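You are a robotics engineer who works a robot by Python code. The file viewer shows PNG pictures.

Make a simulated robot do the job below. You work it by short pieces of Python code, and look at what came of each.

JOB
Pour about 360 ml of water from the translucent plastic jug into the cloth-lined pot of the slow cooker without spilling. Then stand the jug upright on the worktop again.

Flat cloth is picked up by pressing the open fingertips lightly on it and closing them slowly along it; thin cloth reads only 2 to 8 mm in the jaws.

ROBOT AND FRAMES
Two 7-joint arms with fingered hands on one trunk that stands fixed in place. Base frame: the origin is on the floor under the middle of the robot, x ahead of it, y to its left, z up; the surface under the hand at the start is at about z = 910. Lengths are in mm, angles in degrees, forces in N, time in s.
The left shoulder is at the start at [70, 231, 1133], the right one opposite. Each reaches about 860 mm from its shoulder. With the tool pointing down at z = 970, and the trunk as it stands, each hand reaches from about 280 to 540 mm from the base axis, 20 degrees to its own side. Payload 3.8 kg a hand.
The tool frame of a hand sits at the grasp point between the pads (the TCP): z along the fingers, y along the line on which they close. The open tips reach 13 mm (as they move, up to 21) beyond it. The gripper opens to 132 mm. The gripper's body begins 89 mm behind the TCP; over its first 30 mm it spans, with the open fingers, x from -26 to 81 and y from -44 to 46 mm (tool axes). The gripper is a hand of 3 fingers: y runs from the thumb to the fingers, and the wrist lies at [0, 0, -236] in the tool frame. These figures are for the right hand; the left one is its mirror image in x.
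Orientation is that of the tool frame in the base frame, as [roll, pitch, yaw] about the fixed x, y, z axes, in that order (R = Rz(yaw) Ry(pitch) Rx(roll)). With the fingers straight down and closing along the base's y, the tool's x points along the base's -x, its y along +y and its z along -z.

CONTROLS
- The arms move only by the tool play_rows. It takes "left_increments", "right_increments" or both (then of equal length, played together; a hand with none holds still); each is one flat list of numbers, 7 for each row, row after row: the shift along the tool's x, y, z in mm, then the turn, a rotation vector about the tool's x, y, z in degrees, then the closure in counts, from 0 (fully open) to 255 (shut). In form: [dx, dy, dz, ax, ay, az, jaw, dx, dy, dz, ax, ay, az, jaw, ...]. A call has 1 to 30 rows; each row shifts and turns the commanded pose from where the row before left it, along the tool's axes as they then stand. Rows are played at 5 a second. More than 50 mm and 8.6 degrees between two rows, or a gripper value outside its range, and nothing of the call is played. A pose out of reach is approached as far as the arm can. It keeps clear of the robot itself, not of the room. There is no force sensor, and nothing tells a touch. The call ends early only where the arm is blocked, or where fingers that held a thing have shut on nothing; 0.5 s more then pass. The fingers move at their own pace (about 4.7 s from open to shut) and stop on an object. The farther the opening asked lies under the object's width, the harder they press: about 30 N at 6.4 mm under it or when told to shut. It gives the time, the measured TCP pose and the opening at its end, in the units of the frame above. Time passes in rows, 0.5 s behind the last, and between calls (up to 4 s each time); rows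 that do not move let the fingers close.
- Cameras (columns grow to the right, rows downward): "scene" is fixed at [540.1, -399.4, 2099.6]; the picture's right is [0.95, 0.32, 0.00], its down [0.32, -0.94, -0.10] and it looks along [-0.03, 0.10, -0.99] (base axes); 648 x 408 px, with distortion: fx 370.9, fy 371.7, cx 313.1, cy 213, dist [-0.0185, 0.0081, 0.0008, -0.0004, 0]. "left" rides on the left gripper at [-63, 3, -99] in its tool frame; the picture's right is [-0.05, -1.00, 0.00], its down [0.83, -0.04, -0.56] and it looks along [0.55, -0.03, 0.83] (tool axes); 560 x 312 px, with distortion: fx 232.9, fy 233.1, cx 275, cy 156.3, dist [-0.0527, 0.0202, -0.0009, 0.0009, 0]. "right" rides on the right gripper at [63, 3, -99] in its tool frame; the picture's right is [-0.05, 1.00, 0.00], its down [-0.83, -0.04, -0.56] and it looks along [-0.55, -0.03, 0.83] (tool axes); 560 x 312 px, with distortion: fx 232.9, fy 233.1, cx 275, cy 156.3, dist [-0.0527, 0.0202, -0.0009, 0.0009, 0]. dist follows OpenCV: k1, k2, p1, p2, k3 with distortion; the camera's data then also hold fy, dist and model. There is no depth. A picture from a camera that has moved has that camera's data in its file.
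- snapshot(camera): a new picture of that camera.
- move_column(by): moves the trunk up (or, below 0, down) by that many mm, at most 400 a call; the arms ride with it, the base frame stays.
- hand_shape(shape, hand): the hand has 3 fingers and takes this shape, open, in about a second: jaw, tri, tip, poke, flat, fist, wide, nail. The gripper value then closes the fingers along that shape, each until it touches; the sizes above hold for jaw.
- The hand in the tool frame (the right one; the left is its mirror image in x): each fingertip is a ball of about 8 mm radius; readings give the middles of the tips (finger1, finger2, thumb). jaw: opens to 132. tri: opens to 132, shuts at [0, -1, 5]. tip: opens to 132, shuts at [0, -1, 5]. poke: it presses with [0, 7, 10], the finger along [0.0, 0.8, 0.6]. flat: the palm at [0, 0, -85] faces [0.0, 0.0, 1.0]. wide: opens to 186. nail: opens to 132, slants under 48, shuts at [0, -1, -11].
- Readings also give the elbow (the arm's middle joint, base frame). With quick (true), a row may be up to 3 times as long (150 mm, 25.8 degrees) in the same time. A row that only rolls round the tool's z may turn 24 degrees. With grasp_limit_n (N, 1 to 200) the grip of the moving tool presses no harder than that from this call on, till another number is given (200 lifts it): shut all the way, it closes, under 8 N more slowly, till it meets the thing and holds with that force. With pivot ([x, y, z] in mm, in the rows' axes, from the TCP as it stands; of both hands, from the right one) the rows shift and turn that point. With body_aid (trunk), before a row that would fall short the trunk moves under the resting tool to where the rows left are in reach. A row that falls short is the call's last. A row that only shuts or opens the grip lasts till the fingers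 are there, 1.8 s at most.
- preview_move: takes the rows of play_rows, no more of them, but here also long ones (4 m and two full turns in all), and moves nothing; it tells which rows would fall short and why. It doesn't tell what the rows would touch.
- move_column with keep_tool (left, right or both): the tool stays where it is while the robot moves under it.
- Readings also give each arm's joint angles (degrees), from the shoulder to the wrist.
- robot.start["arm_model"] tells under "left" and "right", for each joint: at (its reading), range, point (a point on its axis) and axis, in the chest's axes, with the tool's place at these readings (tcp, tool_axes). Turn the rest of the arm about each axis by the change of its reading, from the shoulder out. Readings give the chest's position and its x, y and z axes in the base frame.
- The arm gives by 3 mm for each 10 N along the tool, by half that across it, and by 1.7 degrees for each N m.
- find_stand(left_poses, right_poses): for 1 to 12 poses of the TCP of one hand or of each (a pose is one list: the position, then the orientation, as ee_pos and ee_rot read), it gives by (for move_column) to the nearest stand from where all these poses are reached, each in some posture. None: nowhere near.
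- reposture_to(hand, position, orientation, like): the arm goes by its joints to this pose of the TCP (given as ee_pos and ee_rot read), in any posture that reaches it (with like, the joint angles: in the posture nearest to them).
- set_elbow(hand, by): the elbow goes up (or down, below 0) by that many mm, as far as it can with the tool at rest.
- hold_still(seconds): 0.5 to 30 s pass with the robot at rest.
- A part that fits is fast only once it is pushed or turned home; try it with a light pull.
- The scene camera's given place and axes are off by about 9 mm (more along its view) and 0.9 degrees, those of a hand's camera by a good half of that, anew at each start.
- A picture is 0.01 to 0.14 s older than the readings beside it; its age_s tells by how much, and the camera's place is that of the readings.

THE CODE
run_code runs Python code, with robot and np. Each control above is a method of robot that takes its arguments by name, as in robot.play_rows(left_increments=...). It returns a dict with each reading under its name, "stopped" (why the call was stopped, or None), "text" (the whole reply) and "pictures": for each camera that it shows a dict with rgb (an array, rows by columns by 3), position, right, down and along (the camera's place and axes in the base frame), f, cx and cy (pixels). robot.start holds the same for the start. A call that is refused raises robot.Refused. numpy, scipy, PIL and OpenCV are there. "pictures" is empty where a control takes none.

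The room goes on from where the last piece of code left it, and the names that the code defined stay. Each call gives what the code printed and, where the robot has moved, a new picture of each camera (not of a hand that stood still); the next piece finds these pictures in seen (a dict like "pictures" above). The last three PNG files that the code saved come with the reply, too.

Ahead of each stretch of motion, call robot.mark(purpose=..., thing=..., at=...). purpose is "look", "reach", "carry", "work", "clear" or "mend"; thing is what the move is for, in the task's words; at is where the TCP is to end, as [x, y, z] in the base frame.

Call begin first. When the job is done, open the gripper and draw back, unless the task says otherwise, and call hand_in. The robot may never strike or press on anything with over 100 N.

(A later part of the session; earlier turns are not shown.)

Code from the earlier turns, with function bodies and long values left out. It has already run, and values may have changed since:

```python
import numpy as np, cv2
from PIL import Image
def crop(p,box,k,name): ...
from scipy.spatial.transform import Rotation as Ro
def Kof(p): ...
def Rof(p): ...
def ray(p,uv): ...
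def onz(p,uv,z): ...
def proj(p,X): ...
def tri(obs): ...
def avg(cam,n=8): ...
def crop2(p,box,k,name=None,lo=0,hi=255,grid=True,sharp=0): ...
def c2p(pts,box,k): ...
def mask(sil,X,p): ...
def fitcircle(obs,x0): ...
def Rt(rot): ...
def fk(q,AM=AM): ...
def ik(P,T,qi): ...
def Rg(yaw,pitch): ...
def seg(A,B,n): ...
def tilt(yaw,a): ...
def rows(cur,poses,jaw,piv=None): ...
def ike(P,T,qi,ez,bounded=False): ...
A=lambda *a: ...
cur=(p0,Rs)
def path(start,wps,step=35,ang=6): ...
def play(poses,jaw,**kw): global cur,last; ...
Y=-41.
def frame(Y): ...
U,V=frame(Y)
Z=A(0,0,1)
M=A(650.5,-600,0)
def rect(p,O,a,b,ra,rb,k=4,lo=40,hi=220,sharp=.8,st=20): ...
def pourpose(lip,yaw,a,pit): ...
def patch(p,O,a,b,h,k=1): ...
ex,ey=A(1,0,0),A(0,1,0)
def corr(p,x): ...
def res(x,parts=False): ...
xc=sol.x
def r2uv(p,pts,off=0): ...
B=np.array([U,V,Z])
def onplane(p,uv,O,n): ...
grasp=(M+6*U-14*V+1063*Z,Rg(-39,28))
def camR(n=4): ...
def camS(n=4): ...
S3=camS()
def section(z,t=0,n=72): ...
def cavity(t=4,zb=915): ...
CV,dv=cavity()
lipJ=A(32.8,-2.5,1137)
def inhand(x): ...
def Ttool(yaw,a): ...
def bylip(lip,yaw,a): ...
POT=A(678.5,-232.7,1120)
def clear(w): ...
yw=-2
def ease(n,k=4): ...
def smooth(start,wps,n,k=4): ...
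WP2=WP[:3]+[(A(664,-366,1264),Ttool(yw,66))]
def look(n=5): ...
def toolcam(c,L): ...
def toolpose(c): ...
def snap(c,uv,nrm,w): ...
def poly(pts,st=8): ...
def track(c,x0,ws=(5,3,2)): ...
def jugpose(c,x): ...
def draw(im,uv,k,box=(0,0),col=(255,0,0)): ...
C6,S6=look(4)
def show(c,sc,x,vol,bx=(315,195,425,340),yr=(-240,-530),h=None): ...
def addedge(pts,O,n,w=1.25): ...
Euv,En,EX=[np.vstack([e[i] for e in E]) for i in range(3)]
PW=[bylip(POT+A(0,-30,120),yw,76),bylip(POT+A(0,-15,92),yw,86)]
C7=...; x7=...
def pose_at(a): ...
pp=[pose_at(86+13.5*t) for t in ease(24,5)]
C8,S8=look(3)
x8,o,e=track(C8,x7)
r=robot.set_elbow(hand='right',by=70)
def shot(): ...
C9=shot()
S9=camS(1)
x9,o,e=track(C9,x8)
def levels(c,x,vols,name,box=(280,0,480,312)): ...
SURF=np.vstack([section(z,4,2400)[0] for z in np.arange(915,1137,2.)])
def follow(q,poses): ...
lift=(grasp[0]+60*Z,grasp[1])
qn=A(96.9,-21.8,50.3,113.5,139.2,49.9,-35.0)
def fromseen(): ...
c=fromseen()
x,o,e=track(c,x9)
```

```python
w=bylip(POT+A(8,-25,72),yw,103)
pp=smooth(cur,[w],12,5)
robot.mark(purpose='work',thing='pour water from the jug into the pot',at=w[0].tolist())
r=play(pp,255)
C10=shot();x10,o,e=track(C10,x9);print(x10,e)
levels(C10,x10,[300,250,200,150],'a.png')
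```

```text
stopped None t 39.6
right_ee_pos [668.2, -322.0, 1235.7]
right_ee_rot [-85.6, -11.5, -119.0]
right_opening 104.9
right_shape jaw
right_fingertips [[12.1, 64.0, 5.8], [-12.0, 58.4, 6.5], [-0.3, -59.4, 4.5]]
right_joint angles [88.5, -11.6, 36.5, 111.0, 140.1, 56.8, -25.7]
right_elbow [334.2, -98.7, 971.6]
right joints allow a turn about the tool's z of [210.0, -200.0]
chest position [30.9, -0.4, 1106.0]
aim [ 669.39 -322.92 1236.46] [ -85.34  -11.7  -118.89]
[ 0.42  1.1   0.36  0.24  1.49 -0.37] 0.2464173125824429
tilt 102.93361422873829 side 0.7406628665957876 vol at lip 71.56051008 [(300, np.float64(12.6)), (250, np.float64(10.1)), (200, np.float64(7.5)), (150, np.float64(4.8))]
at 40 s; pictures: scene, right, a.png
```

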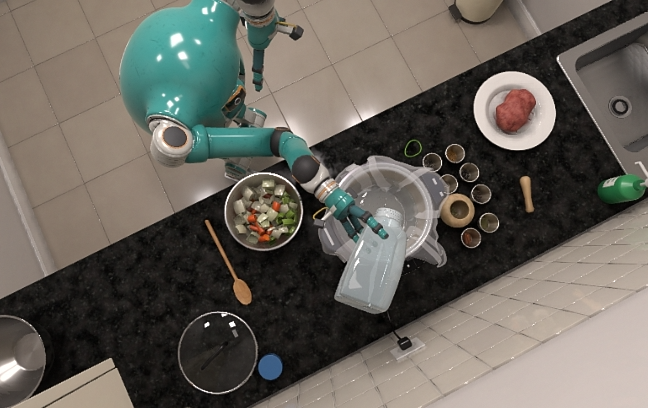

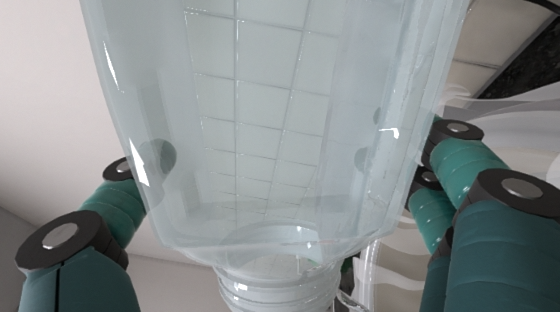

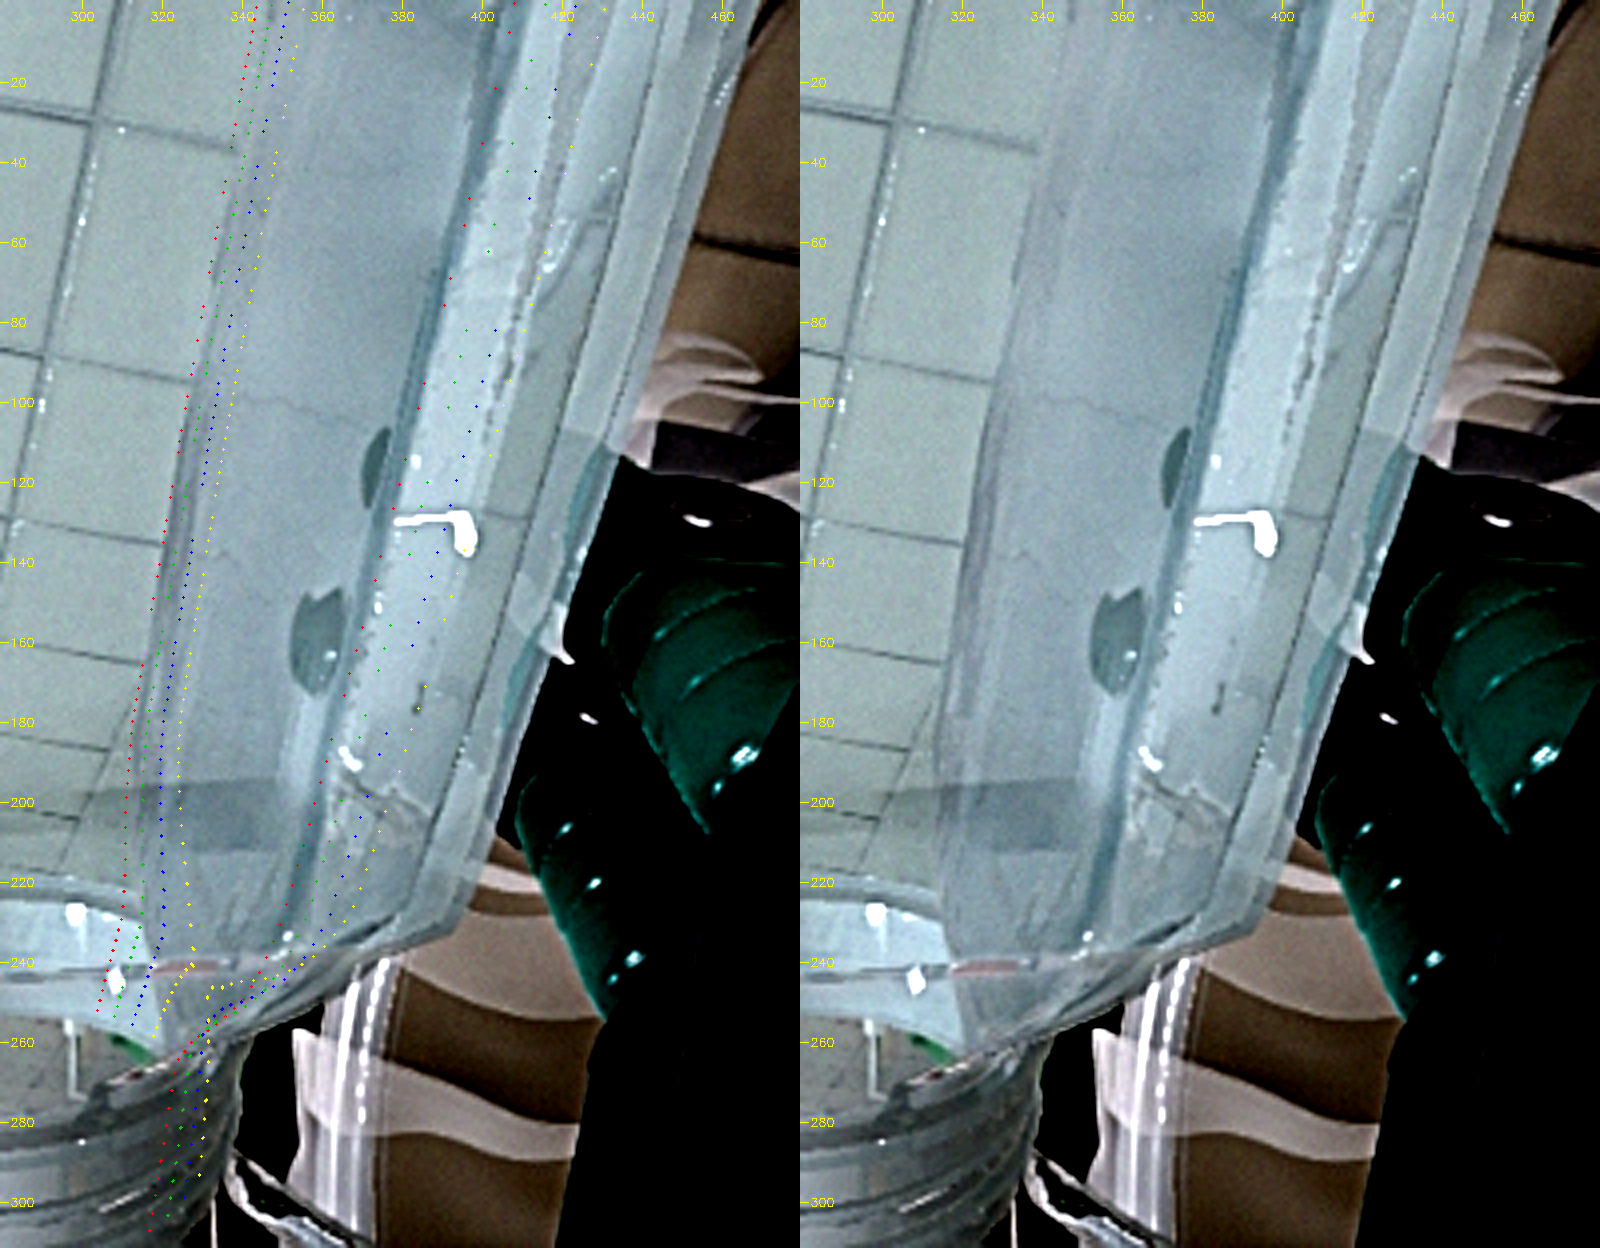

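```python
r=robot.hold_still(seconds=3);print(r['clock'],r['right_ee_pos'],r['right_elbow'],r['chest position'],r['right_joint angles'])
C11=shot();x11,o,e=track(C11,x10);print(x11,e)
levels(C11,x11,[300,250,200,150],'a.png')
```

```text
47.9 [668.1, -322.1, 1236.0] [334.2, -98.7, 971.6] [30.8, -0.3, 1106.0] [88.4, -11.6, 36.5, 111.0, 140.1, 56.7, -25.7]
[ 0.56  0.94  0.4   0.16  1.66 -0.42] 0.2563874137433282
tilt 103.02699217578642 side 0.7036142357758273 vol at lip 68.5708272 [(300, np.float64(12.8)), (250, np.float64(10.3)), (200, np.float64(7.7)), (150, np.float64(5.0))]
at 49 s; pictures: scene, a.png
```

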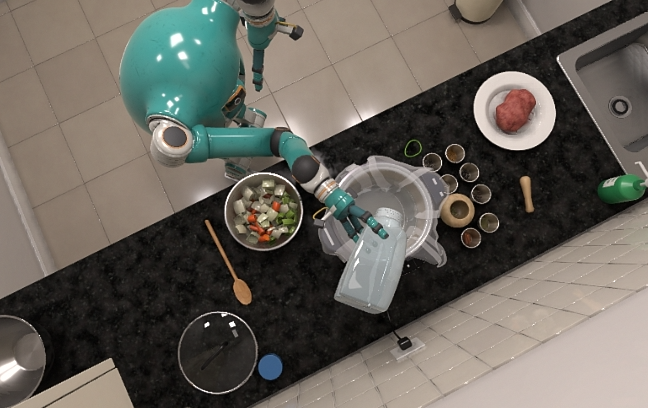

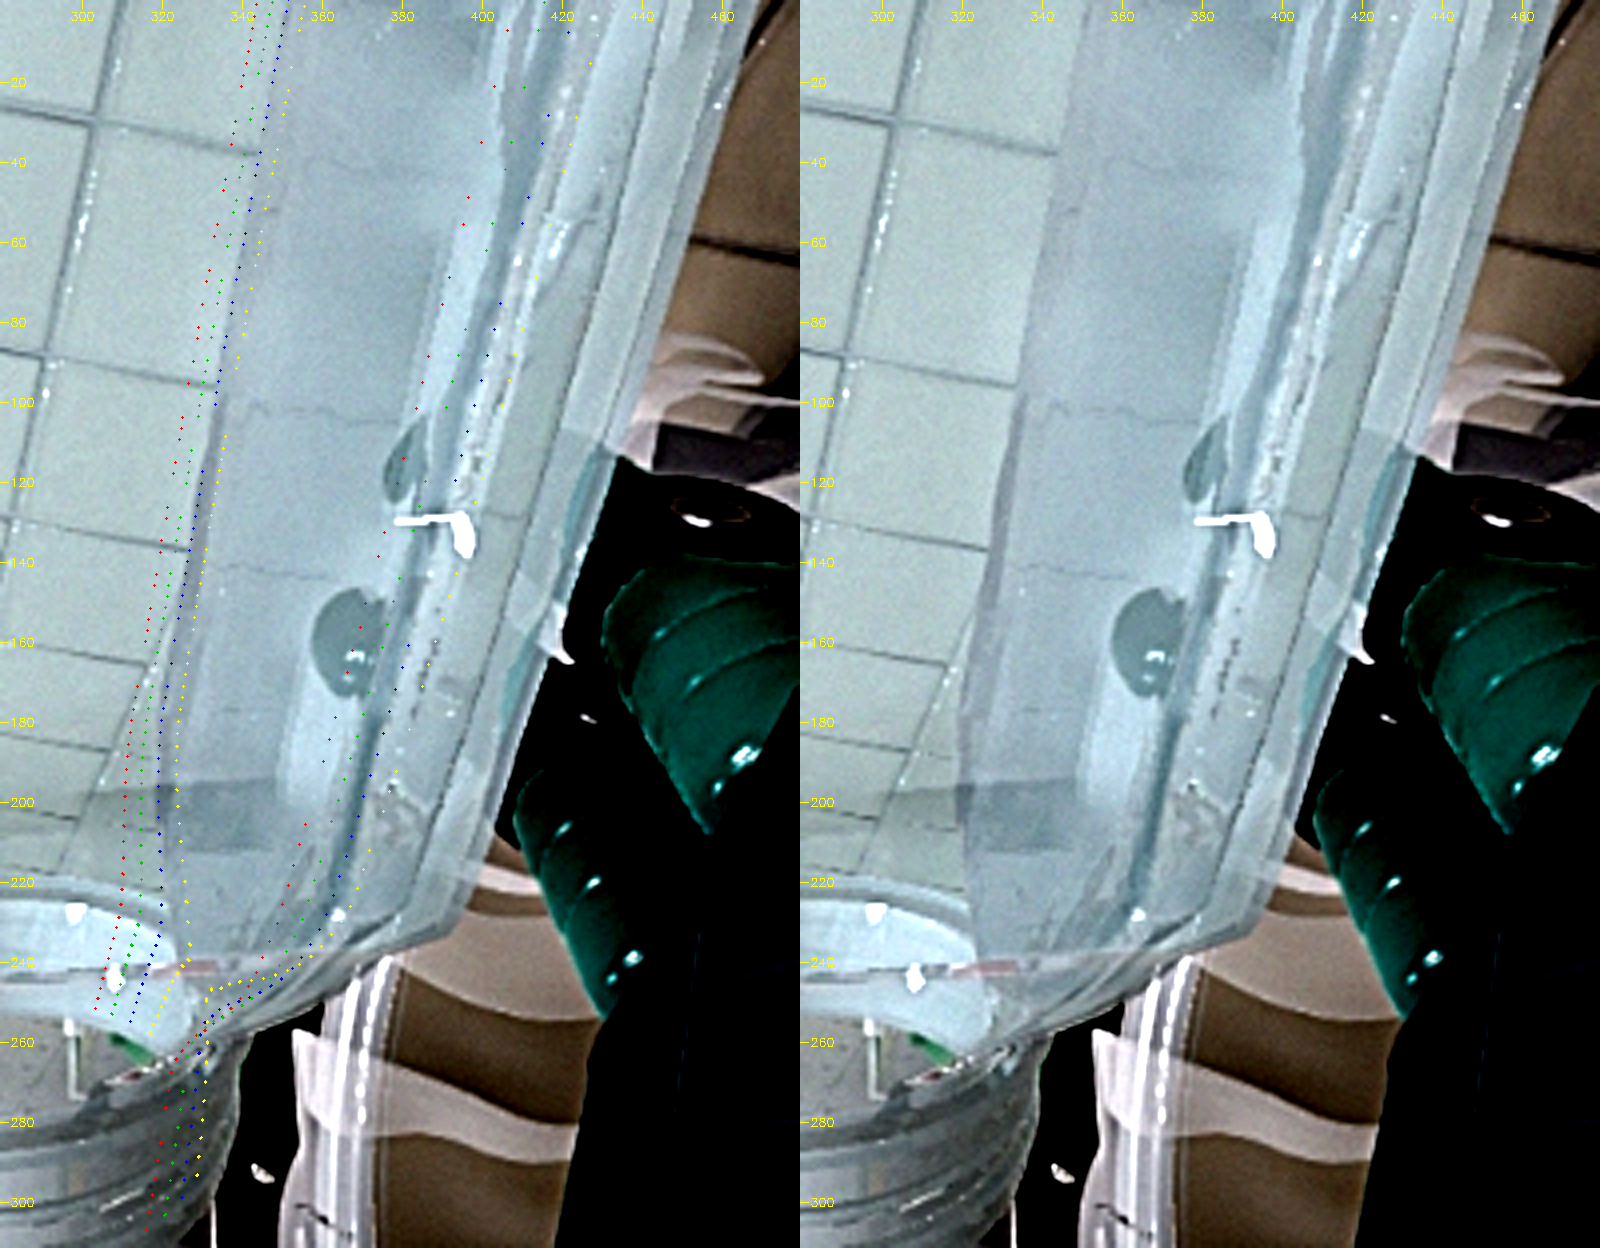

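```python
w=bylip(POT+A(6,-22,96),yw,104.85)
robot.mark(purpose='work',thing='pour water from the jug into the pot',at=w[0].tolist())
r=play(smooth(cur,[w],7,3),255)
if r['right_elbow'][2]<970:
    r=robot.set_elbow(hand='right',by=25);print('elbow raised',r['right_elbow'])
r=robot.hold_still(seconds=4);print(r['clock'],r['right_ee_pos'],r['right_elbow'],r['chest position'])
C12=shot();x12,o,e=track(C12,x11);print(x12,e)
levels(C12,x12,[200,150,100],'a.png')
```

```text
stopped None t 51.0
right_ee_pos [666.4, -316.7, 1263.7]
right_ee_rot [-84.2, -13.2, -119.4]
right_opening 104.8
right_shape jaw
right_fingertips [[12.1, 64.0, 5.8], [-12.0, 58.4, 6.5], [-0.3, -59.4, 4.5]]
right_joint angles [91.1, -10.1, 35.3, 110.1, 139.2, 58.5, -27.0]
right_elbow [342.3, -102.7, 986.1]
right joints allow a turn about the tool's z of [220.0, -200.0]
chest position [30.8, -0.3, 1106.0]
aim [ 667.44 -318.45 1262.56] [ -84.48  -13.35 -119.07]
55.2 [666.8, -317.0, 1263.9] [346.4, -99.3, 985.0] [30.8, -0.3, 1106.0]
[ 0.13  0.82  0.43 -0.03  1.87 -0.51] 0.24894115136242212
tilt 105.0178014415101 side 0.8055133072823305 vol at lip 20.37547968 [(200, np.float64(11.9)), (150, np.float64(9.2)), (100, np.float64(6.2))]
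at 56 s; pictures: scene, right, a.png
```

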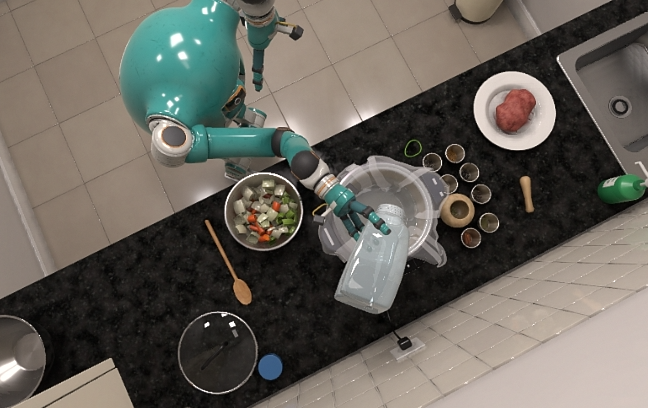

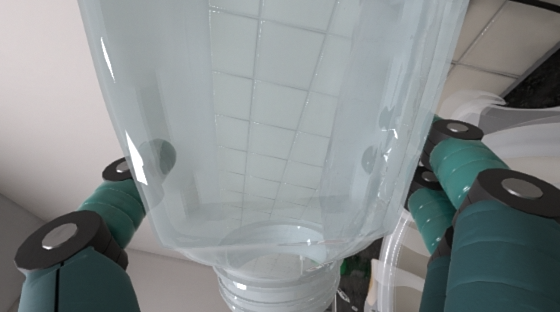

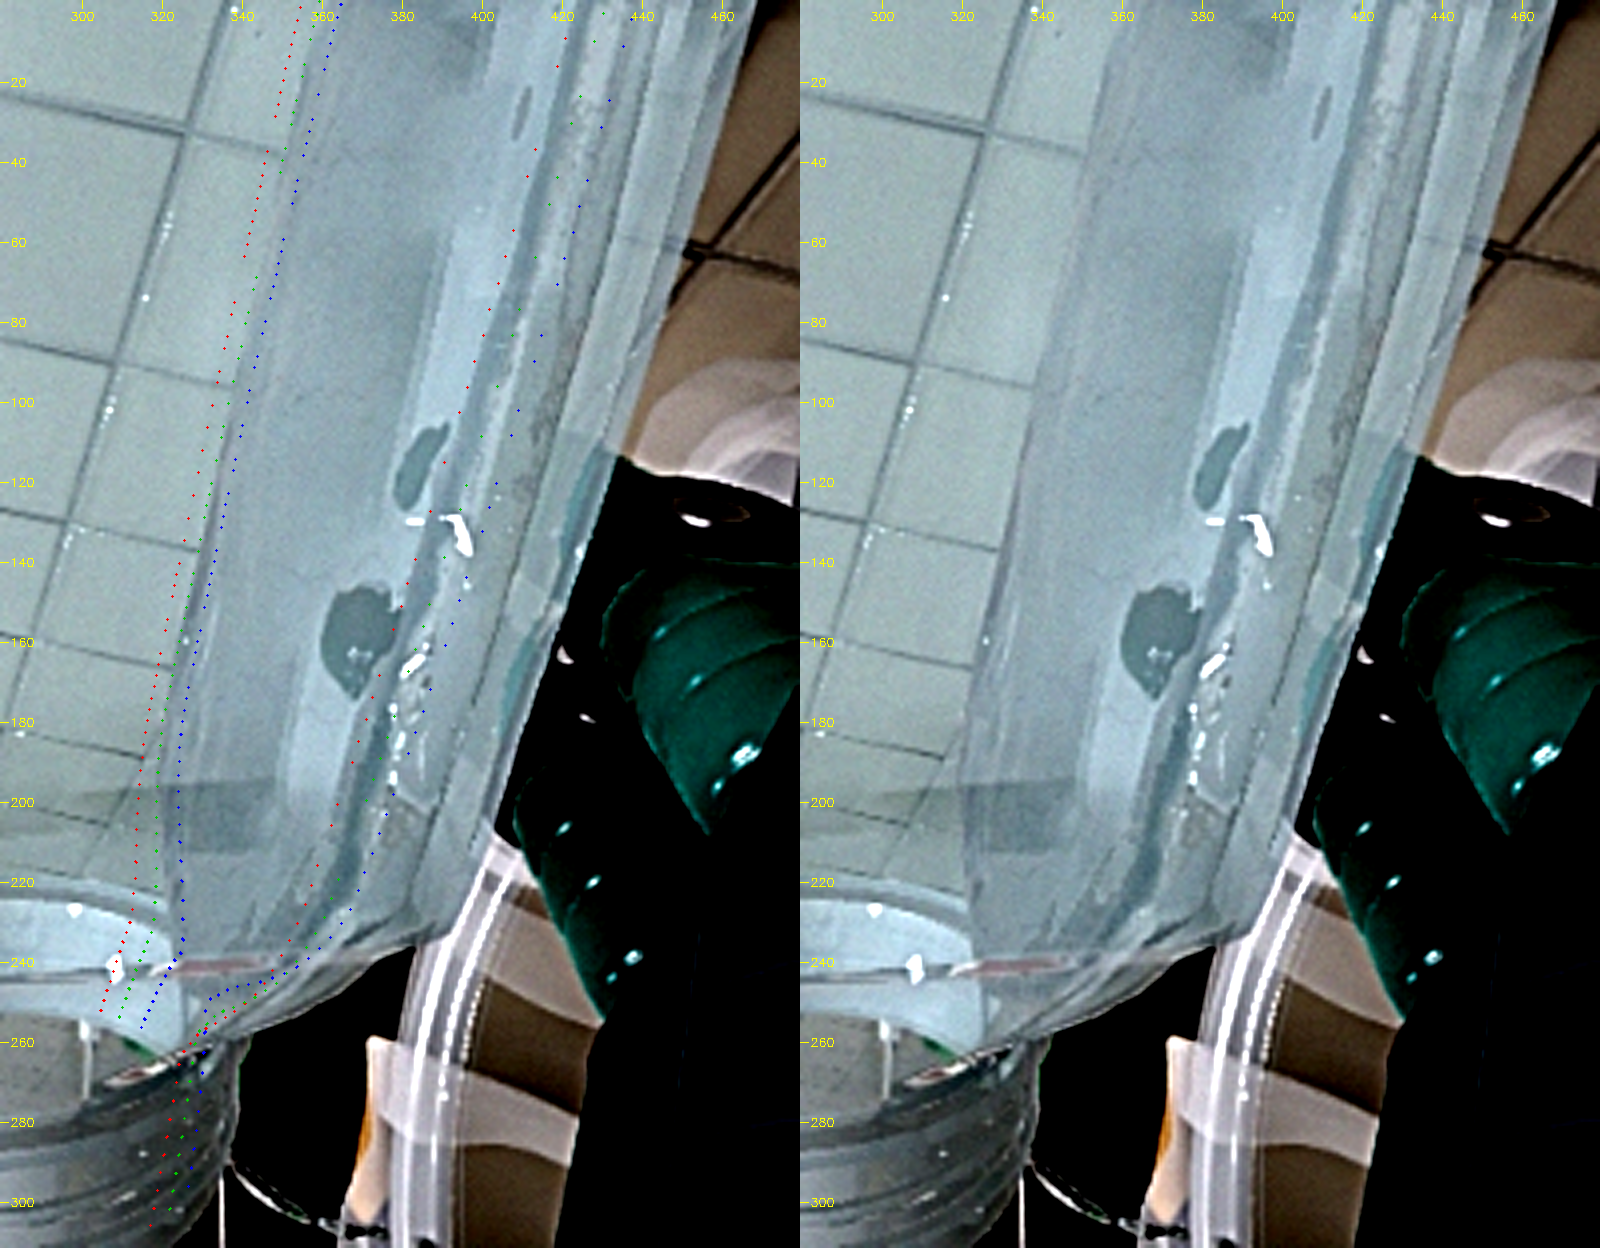

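```python
BW=[bylip(POT+A(6,-24,105),yw,95),bylip(POT+A(6,-32,122),yw,82),bylip(POT+A(4,-55,152),yw,66)]
pp=smooth(cur,BW,20,5);print(np.min([clear(w) for w in pp],0))
print(follow(A(91.1,-10.1,35.3,110.1,139.2,58.5,-27.0),pp)[::4].round())
robot.mark(purpose='work',thing='tip the jug back to end the pour',at=pp[-1][0].tolist())
r=play(pp+[pp[-1]]*8,255)
C13,S13=look(8);x13,o,e=track(C13,x12);print(x13,e)
SURF=np.vstack([section(z,4,500)[0] for z in np.arange(915,1137,.5)]+[(section(915,4,360)[0]-A(15,0,915))*f+A(15,0,915) for f in np.arange(0,1,.02)])
show(C13,S13,x13,160)
Image.fromarray(np.hstack([crop2(p,(355,165,430,235),10,None,80,190,sharp=.6) for p in (S6,S13)])).save('c.png')
```

```text
[ 38 107  99]
[[  91.  -10.   36.  110.  140.   58.  -27.  343. -104.  986.]
 [  94.  -10.   38.  109.  138.   61.  -23.  346.  -97. 1000.]
 [  99.  -10.   43.  108.  137.   65.  -16.  352.  -92. 1024.]
 [ 104.   -9.   47.  106.  136.   69.  -11.  360.  -93. 1050.]
 [ 108.   -7.   51.  105.  136.   73.   -7.  367.  -98. 1075.]]
stopped None t 62.1
right_ee_pos [665.0, -366.7, 1267.2]
right_ee_rot [-102.5, 21.3, -120.2]
right_opening 104.8
right_shape jaw
right_fingertips [[12.1, 64.0, 5.8], [-12.0, 58.4, 6.5], [-0.3, -59.4, 4.5]]
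right_joint angles [109.0, -5.5, 51.6, 104.0, 136.0, 75.0, -5.6]
right_elbow [368.4, -101.4, 1081.9]
right joints allow a turn about the tool's z of [200.0, -200.0]
chest position [30.8, -0.3, 1106.0]
aim [ 664.92 -366.42 1267.92] [-102.32   21.32 -120.38]
[ 0.66  0.89  0.48 -0.45  2.13 -0.77] 0.2386165523821606
tilt 66.29958005841152 side -0.13125581164619754 lip [ 681.88 -285.32 1272.63] cam [ 555.38 -373.55 1262.44]
h 1177.6635762702763 vol 159.9985968
at 62 s; pictures: scene, right, a.png, b.png, c.png
```

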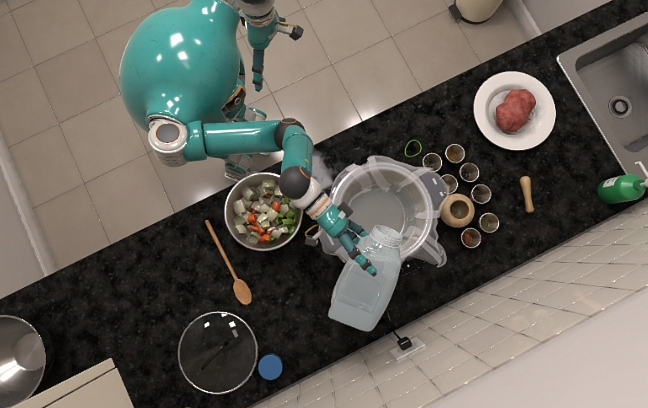

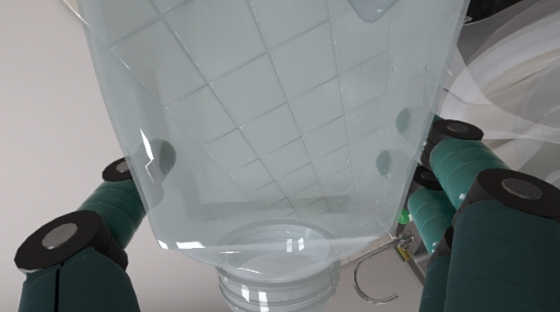

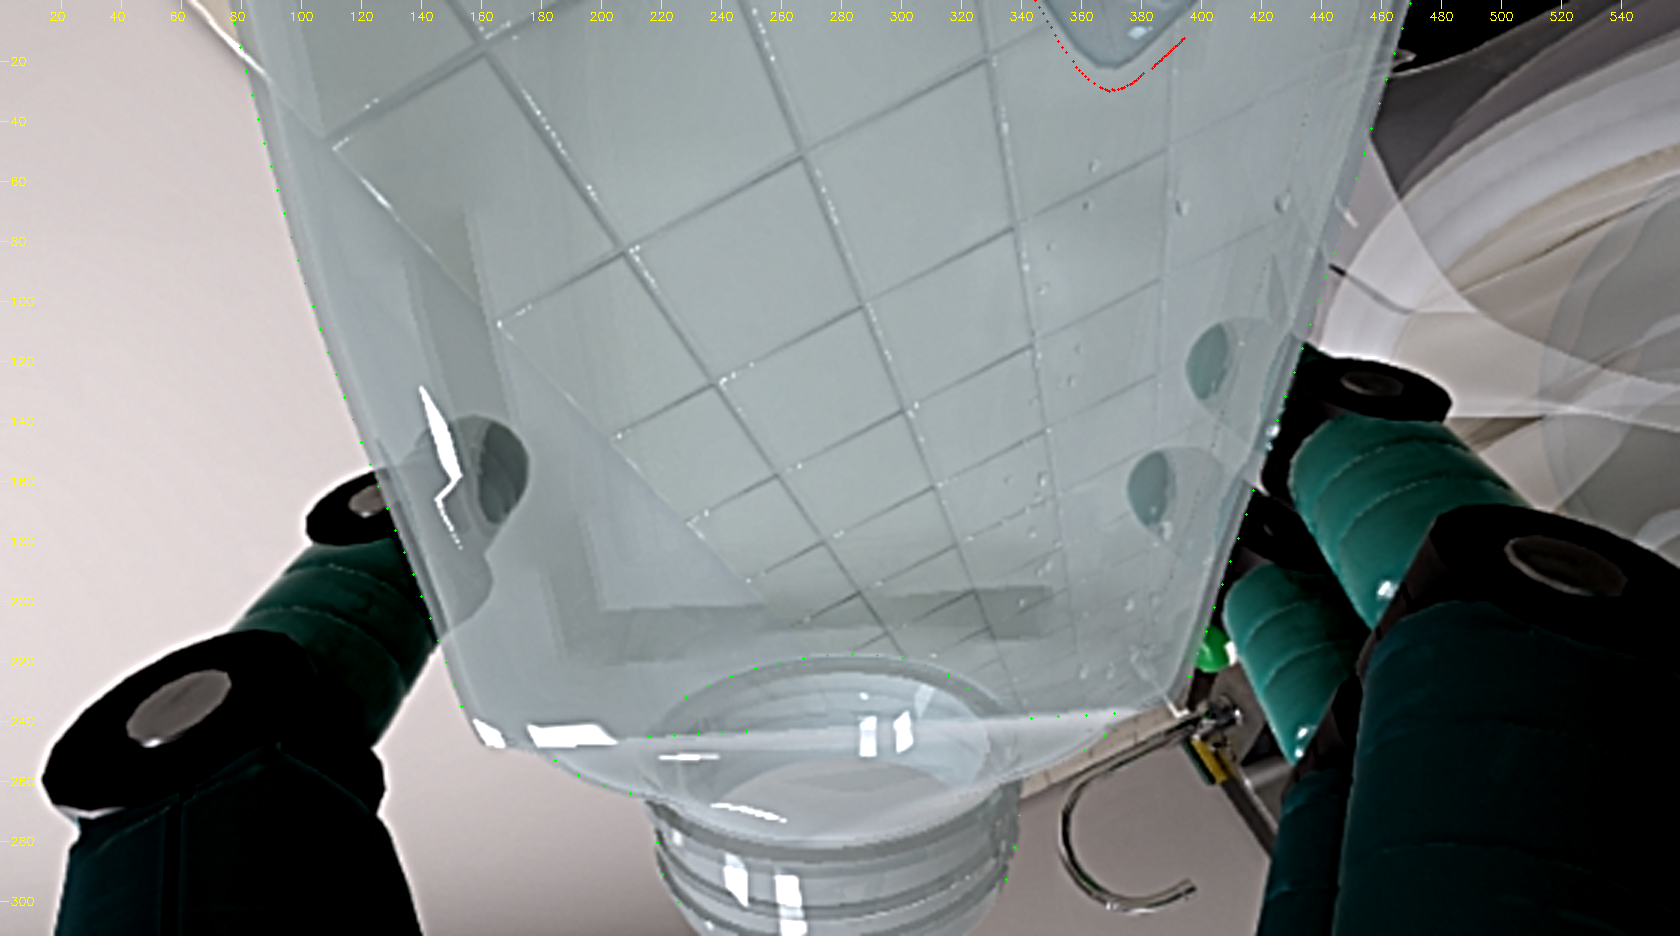

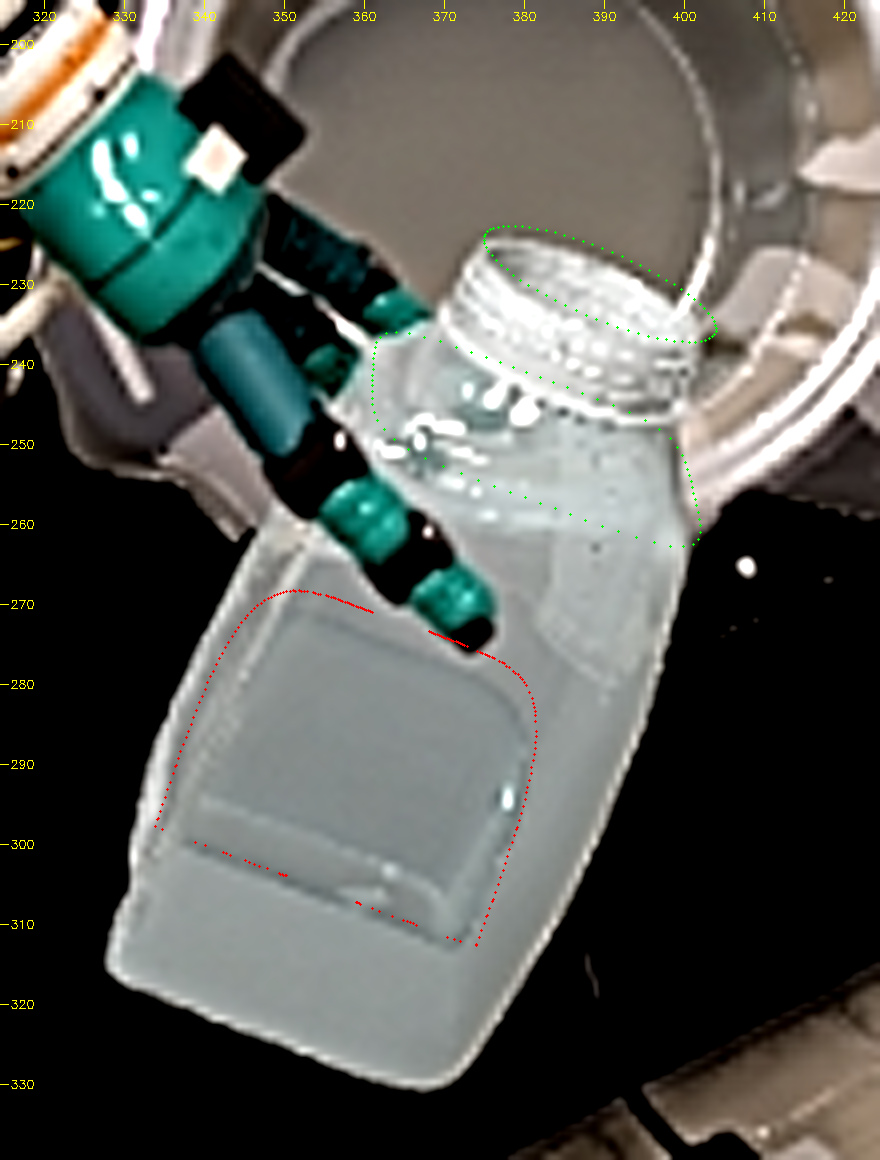

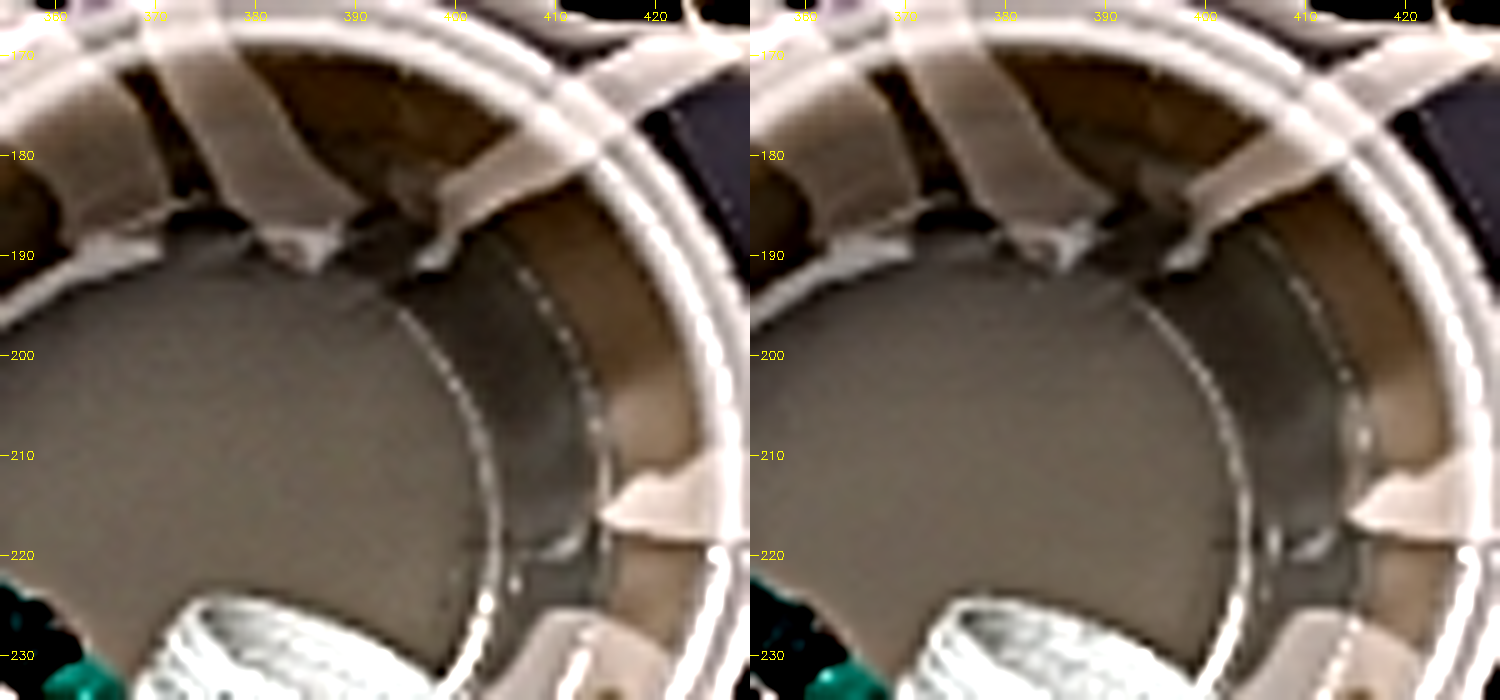

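```python
Image.fromarray(np.hstack([rect(p,h*Z,ex,ey,(600,760),(-340,-530),4,90,180) for p,h in ((S6,1207),(S13,1175.7),(C13,1175.7))])).save('a.png')
RJ,tJ=inhand(A(.6,.1,.4,.1,2.2,-.3))
Tp=Ro.from_matrix(Ttool(Y,0)).as_matrix();place=(M-Tp@tJ,Tp);print(place[0],grasp[0])
RW=[(A(658,-450,1282),Ttool(-7,38)),(A(645,-520,1250),Ttool(-19,17)),(A(641,-572,1180),Ttool(-34,2.5)),(place[0]+22*Z,Tp)]
pp=smooth(cur,RW,30,5);print(np.min([clear(w) for w in pp],0))
ret=[(place[0]-70*V+30*Z,Rg(-39,33)),(A(545,-525,1170),Rg(-30,48))]
qn=np.array(last['right_joint angles'])
for qq in (qn,A(127,-13,75,104,128,61,-20)):
    F=follow(qq,[cur]+pp[2::3]+[place]+path(place,ret,50,10))
    for f in F:
        pts=fk(f[:7])[2];arm=np.vstack([np.linspace(pts[1],pts[3],20),np.linspace(pts[3],pts[5],20)])
        d1=np.hypot(np.maximum(np.linalg.norm(arm[:,:2]-A(360,-327),axis=1)-120,0),arm[:,2]-1004).min()
        d2=np.hypot(np.maximum(np.linalg.norm(arm[:,:2]-POT[:2],axis=1)-172,0),np.maximum(arm[:,2]-1120,0)).min()
        print(f.round(),round(d1),round(d2))
    print()
print(robot.preview_move(right_increments=rows(cur,RW+[place]+ret,255))['text'])
```

```text
[ 641.07 -584.56 1062.82] [ 643.87 -586.29 1063.  ]
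[40 55 75]
[ 109.   -6.   52.  104.  136.   75.   -5.  370. -102. 1080.] 118 122
[ 111.   -4.   53.  103.  136.   76.   -3.  374. -108. 1093.] 122 124
[ 116.    2.   59.   98.  135.   80.    2.  383. -130. 1130.] 137 128
[ 121.    8.   64.   93.  134.   83.   10.  388. -156. 1165.] 152 134
[ 123.   12.   68.   90.  133.   83.   18.  390. -177. 1181.] 157 136
[ 123.   14.   72.   90.  131.   81.   26.  392. -191. 1182.] 156 133
[ 121.   15.   76.   90.  131.   76.   35.  395. -197. 1171.] 149 125
[ 118.   14.   79.   92.  132.   71.   42.  397. -198. 1152.] 138 112
[ 114.   12.   82.   94.  134.   67.   44.  398. -193. 1124.] 119 98
[ 110.    9.   84.   96.  136.   62.   46.  396. -185. 1097.] 96 88
[ 109.    8.   85.   96.  137.   61.   46.  395. -182. 1087.] 88 86
[ 107.    7.   86.   97.  140.   60.   46.  393. -180. 1073.] 76 86
[ 110.    4.   85.  103.  134.   66.   45.  391. -160. 1089.] 96 93
[ 114.    2.   83.  108.  128.   72.   44.  387. -142. 1106.] 116 106
[ 121.    8.   80.  105.  118.   83.   41.  390. -161. 1155.] 145 126
[ 127.   14.   77.   98.  109.   93.   38.  386. -184. 1203.] 168 149

[ 126.  -14.   75.  105.  128.   60.  -19.  339.  -46. 1150.] 179 164
[ 128.  -12.   77.  103.  127.   61.  -17.  343.  -54. 1162.] 181 168
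[ 132.   -5.   80.   98.  125.   66.  -10.  353.  -83. 1198.] 187 182
[ 136.    3.   84.   93.  122.   69.   -1.  359. -117. 1231.] 193 194
[ 137.    9.   87.   91.  120.   70.    7.  362. -144. 1247.] 194 198
[ 137.   12.   90.   90.  120.   68.   16.  367. -162. 1248.] 192 193
[ 135.   13.   92.   90.  120.   63.   25.  373. -172. 1239.] 187 180
[ 132.   13.   96.   92.  123.   59.   31.  380. -176. 1222.] 178 159
[ 128.   12.   98.   94.  127.   54.   33.  386. -174. 1197.] 167 133
[ 125.   10.  101.   96.  131.   51.   33.  390. -168. 1171.] 153 108
[ 123.    9.  102.   96.  133.   50.   33.  391. -166. 1161.] 148 101
[ 121.    8.  103.   97.  136.   49.   31.  392. -165. 1147.] 139 91
[ 126.    5.  102.  103.  129.   53.   32.  384. -143. 1169.] 157 111
[ 130.    2.  101.  108.  122.   57.   33.  373. -123. 1190.] 173 136
[ 137.    7.   98.  105.  108.   66.   33.  364. -139. 1238.] 192 182
[ 143.   13.   95.   98.   95.   75.   35.  351. -160. 1279.] 204 225

every row is in reach
right fingertips at the last pose, as now bent (base frame): [[572.0, -466.0, 1157.0], [585.0, -479.0, 1173.0], [518.0, -577.0, 1165.0]]
at 62 s; pictures: scene, a.png
```

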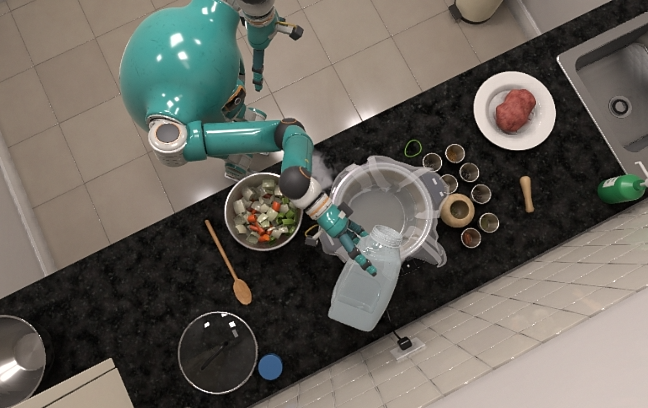

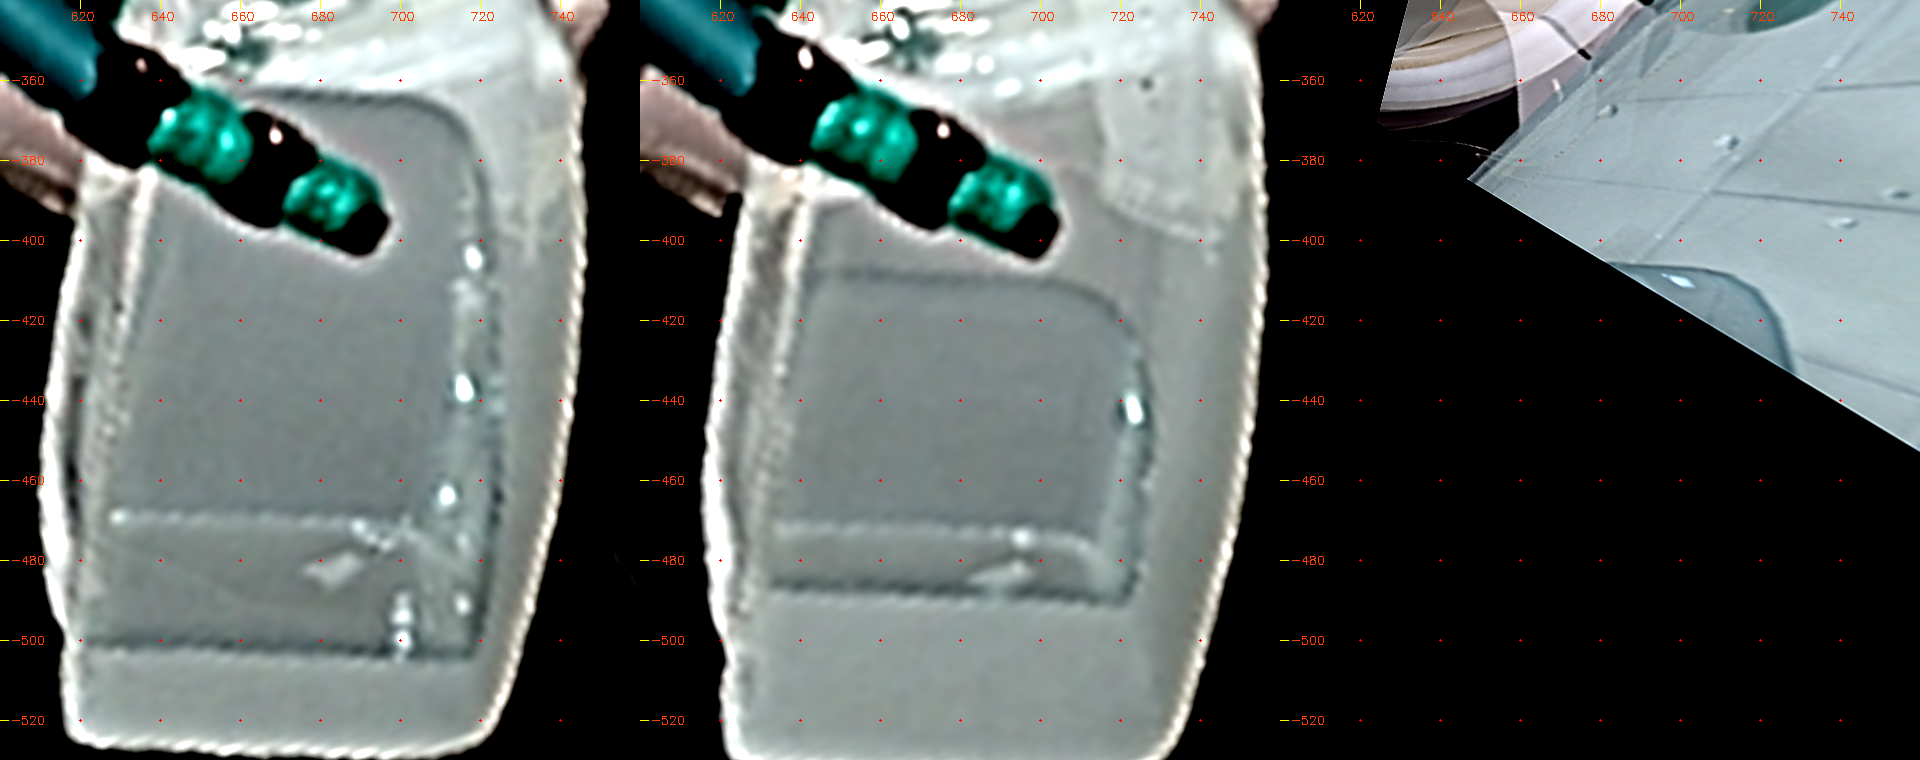

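```python
RW[-1]=(place[0]+50*Z,Tp)
pp=smooth(cur,RW,28,5)
robot.mark(purpose='carry',thing='translucent plastic jug',at=place[0].tolist())
r=play(pp,255)
r=robot.set_elbow(hand='right',by=60);print(r['stopped'],r['right_ee_pos'],r['right_ee_rot'],r['right_elbow'])
C14,S14=look(4);x14,o,e=track(C14,A(.6,.1,.4,.1,2.2,-.3));print(x14,e)
Rj,tj=jugpose(C14,x14);print(np.degrees(Ro.from_matrix(B@Rj).as_rotvec()),B@(Rj@A(15,-2,911)+tj-M))
im=crop2(C14,(0,0,560,312),3,None,40,220,sharp=.8);draw(im,proj(C14,EX@Rj.T+tj),3);Image.fromarray(im).save('a.png')
```

```text
stopped None t 68.0
right_ee_pos [639.9, -580.2, 1112.4]
right_ee_rot [178.7, 63.8, 139.8]
right_opening 104.8
right_shape jaw
right_fingertips [[12.5, 62.7, 6.1], [-11.4, 57.5, 5.9], [-0.4, -59.9, 5.1]]
right_joint angles [111.6, 9.0, 82.8, 95.2, 133.8, 63.0, 48.1]
right_elbow [396.6, -182.1, 1101.7]
right joints allow a turn about the tool's z of [220.0, -260.0]
chest position [30.8, -0.4, 1106.0]
aim [ 641.07 -584.56 1112.82] [178.83  63.92 139.85]
None [639.9, -580.1, 1111.9] [178.9, 63.6, 139.7] [390.6, -166.1, 1156.8]
[ 0.16 -0.2   0.57  0.96  2.14  0.72] 0.4402152784601935
[-0.24 -0.5   1.31] [ 16.8   -5.22 962.33]
at 69 s; pictures: scene, right, a.png
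```

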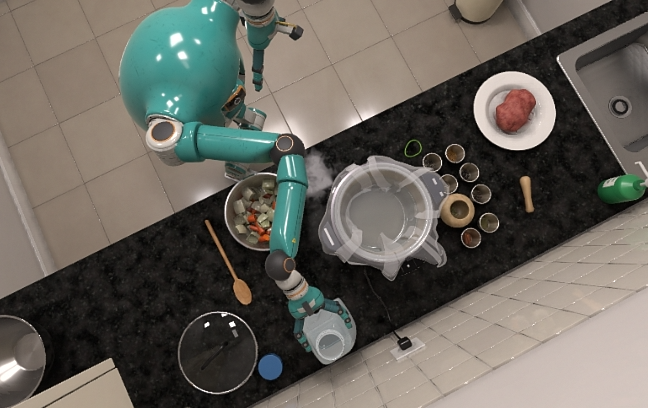

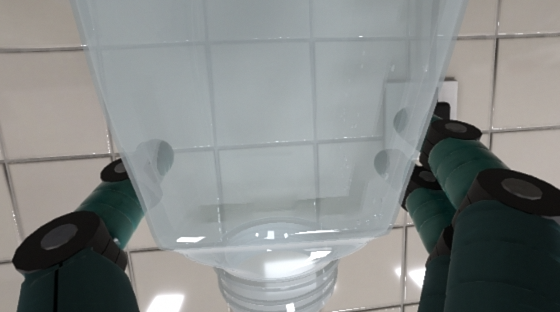

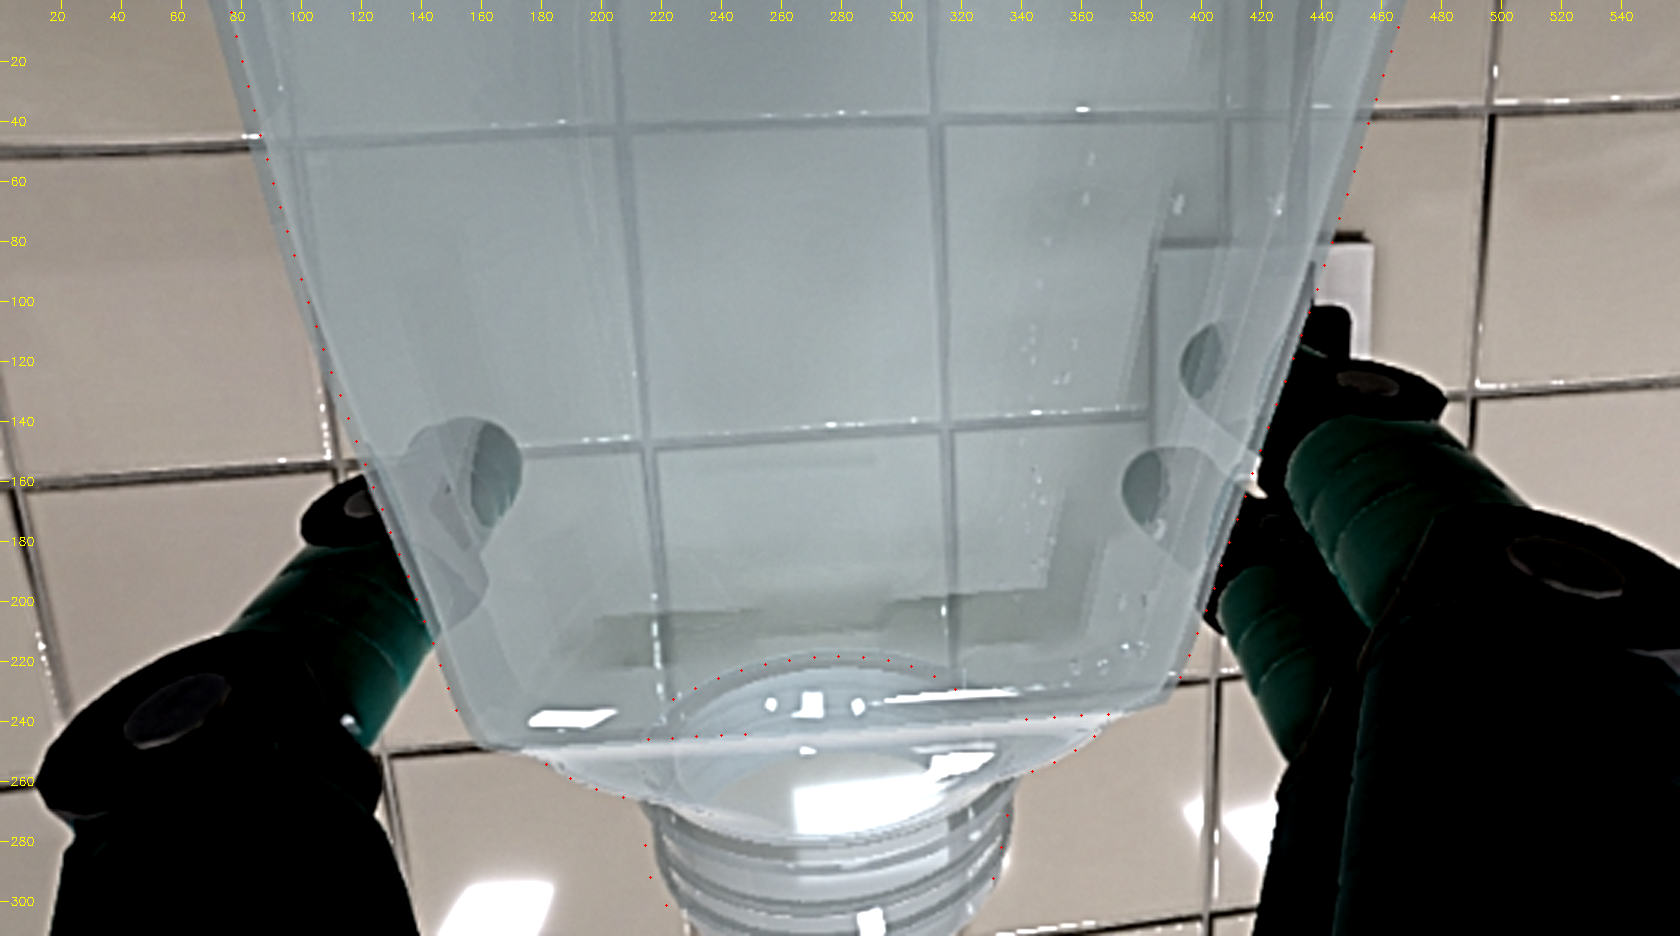

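```python
best=min([track(C14,A(.7,0,.5,.1,a,-.2),(3,2,1.5)) for a in(2.8,3.3,3.8,4.3)],key=lambda t:t[2]);x14=best[0];print(x14,best[2])
Rj,tj=jugpose(C14,x14);print(np.degrees(Ro.from_matrix(B@Rj).as_rotvec()),B@(Rj@A(15,-2,911)+tj-M))
Q=Ro.from_rotvec(np.cross(Rj[:,2],Z)).as_matrix();pt=toolpose(C14)[0]
base=pt+Q@(Rj@A(15,-2,911)+tj-pt);d=(M+15*U-4*V+910.6*Z)-base;print(d)
put=(cur[0]+d,Q@cur[1])
pp=smooth(cur,[(put[0]+7*Z,put[1])],6,2)+[(put[0]+h*Z,put[1]) for h in(4,1.7,0)]
robot.mark(purpose='carry',thing='translucent plastic jug',at=put[0].tolist())
r=play(pp,255)
C15,S15=look(4);x15,o,e=track(C15,x14,(2,1.5));print(x15,e)
Rj,tj=jugpose(C15,x15);print(np.degrees(Ro.from_matrix(B@Rj).as_rotvec()),B@(Rj@A(15,-2,911)+tj-M))
Image.fromarray(np.hstack([rect(p,M+1060*Z,U,V,(110,-90),(80,-130),3,20,200) for p in (S15,S3)])).save('b.png')
```

```text
[ 0.61 -0.14  0.38  0.49  3.1  -0.5 ] 0.22425583889435546
[-1.15  0.4   0.33] [ 14.69  -8.14 961.73]
[  0.33  -1.26 -51.47]
stopped None t 71.2
right_ee_pos [640.7, -583.4, 1061.3]
right_ee_rot [177.5, 65.2, 138.7]
right_opening 104.8
right_shape jaw
right_fingertips [[12.5, 62.7, 6.1], [-11.4, 57.5, 5.9], [-0.4, -59.9, 5.1]]
right_joint angles [116.3, 6.6, 98.4, 97.8, 139.5, 51.9, 34.3]
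right_elbow [393.5, -164.4, 1121.3]
right joints allow a turn about the tool's z of [210.0, -260.0]
chest position [30.9, 0.3, 1109.8]
aim [ 641.4  -585.82 1061.35] [177.94  65.08 139.04]
[ 0.22 -0.19  0.36  0.54  3.37 -0.6 ] 0.2423655520124875
[0.03 0.01 0.11] [ 14.36  -4.45 912.73]
at 71 s; pictures: scene, right, b.png
```

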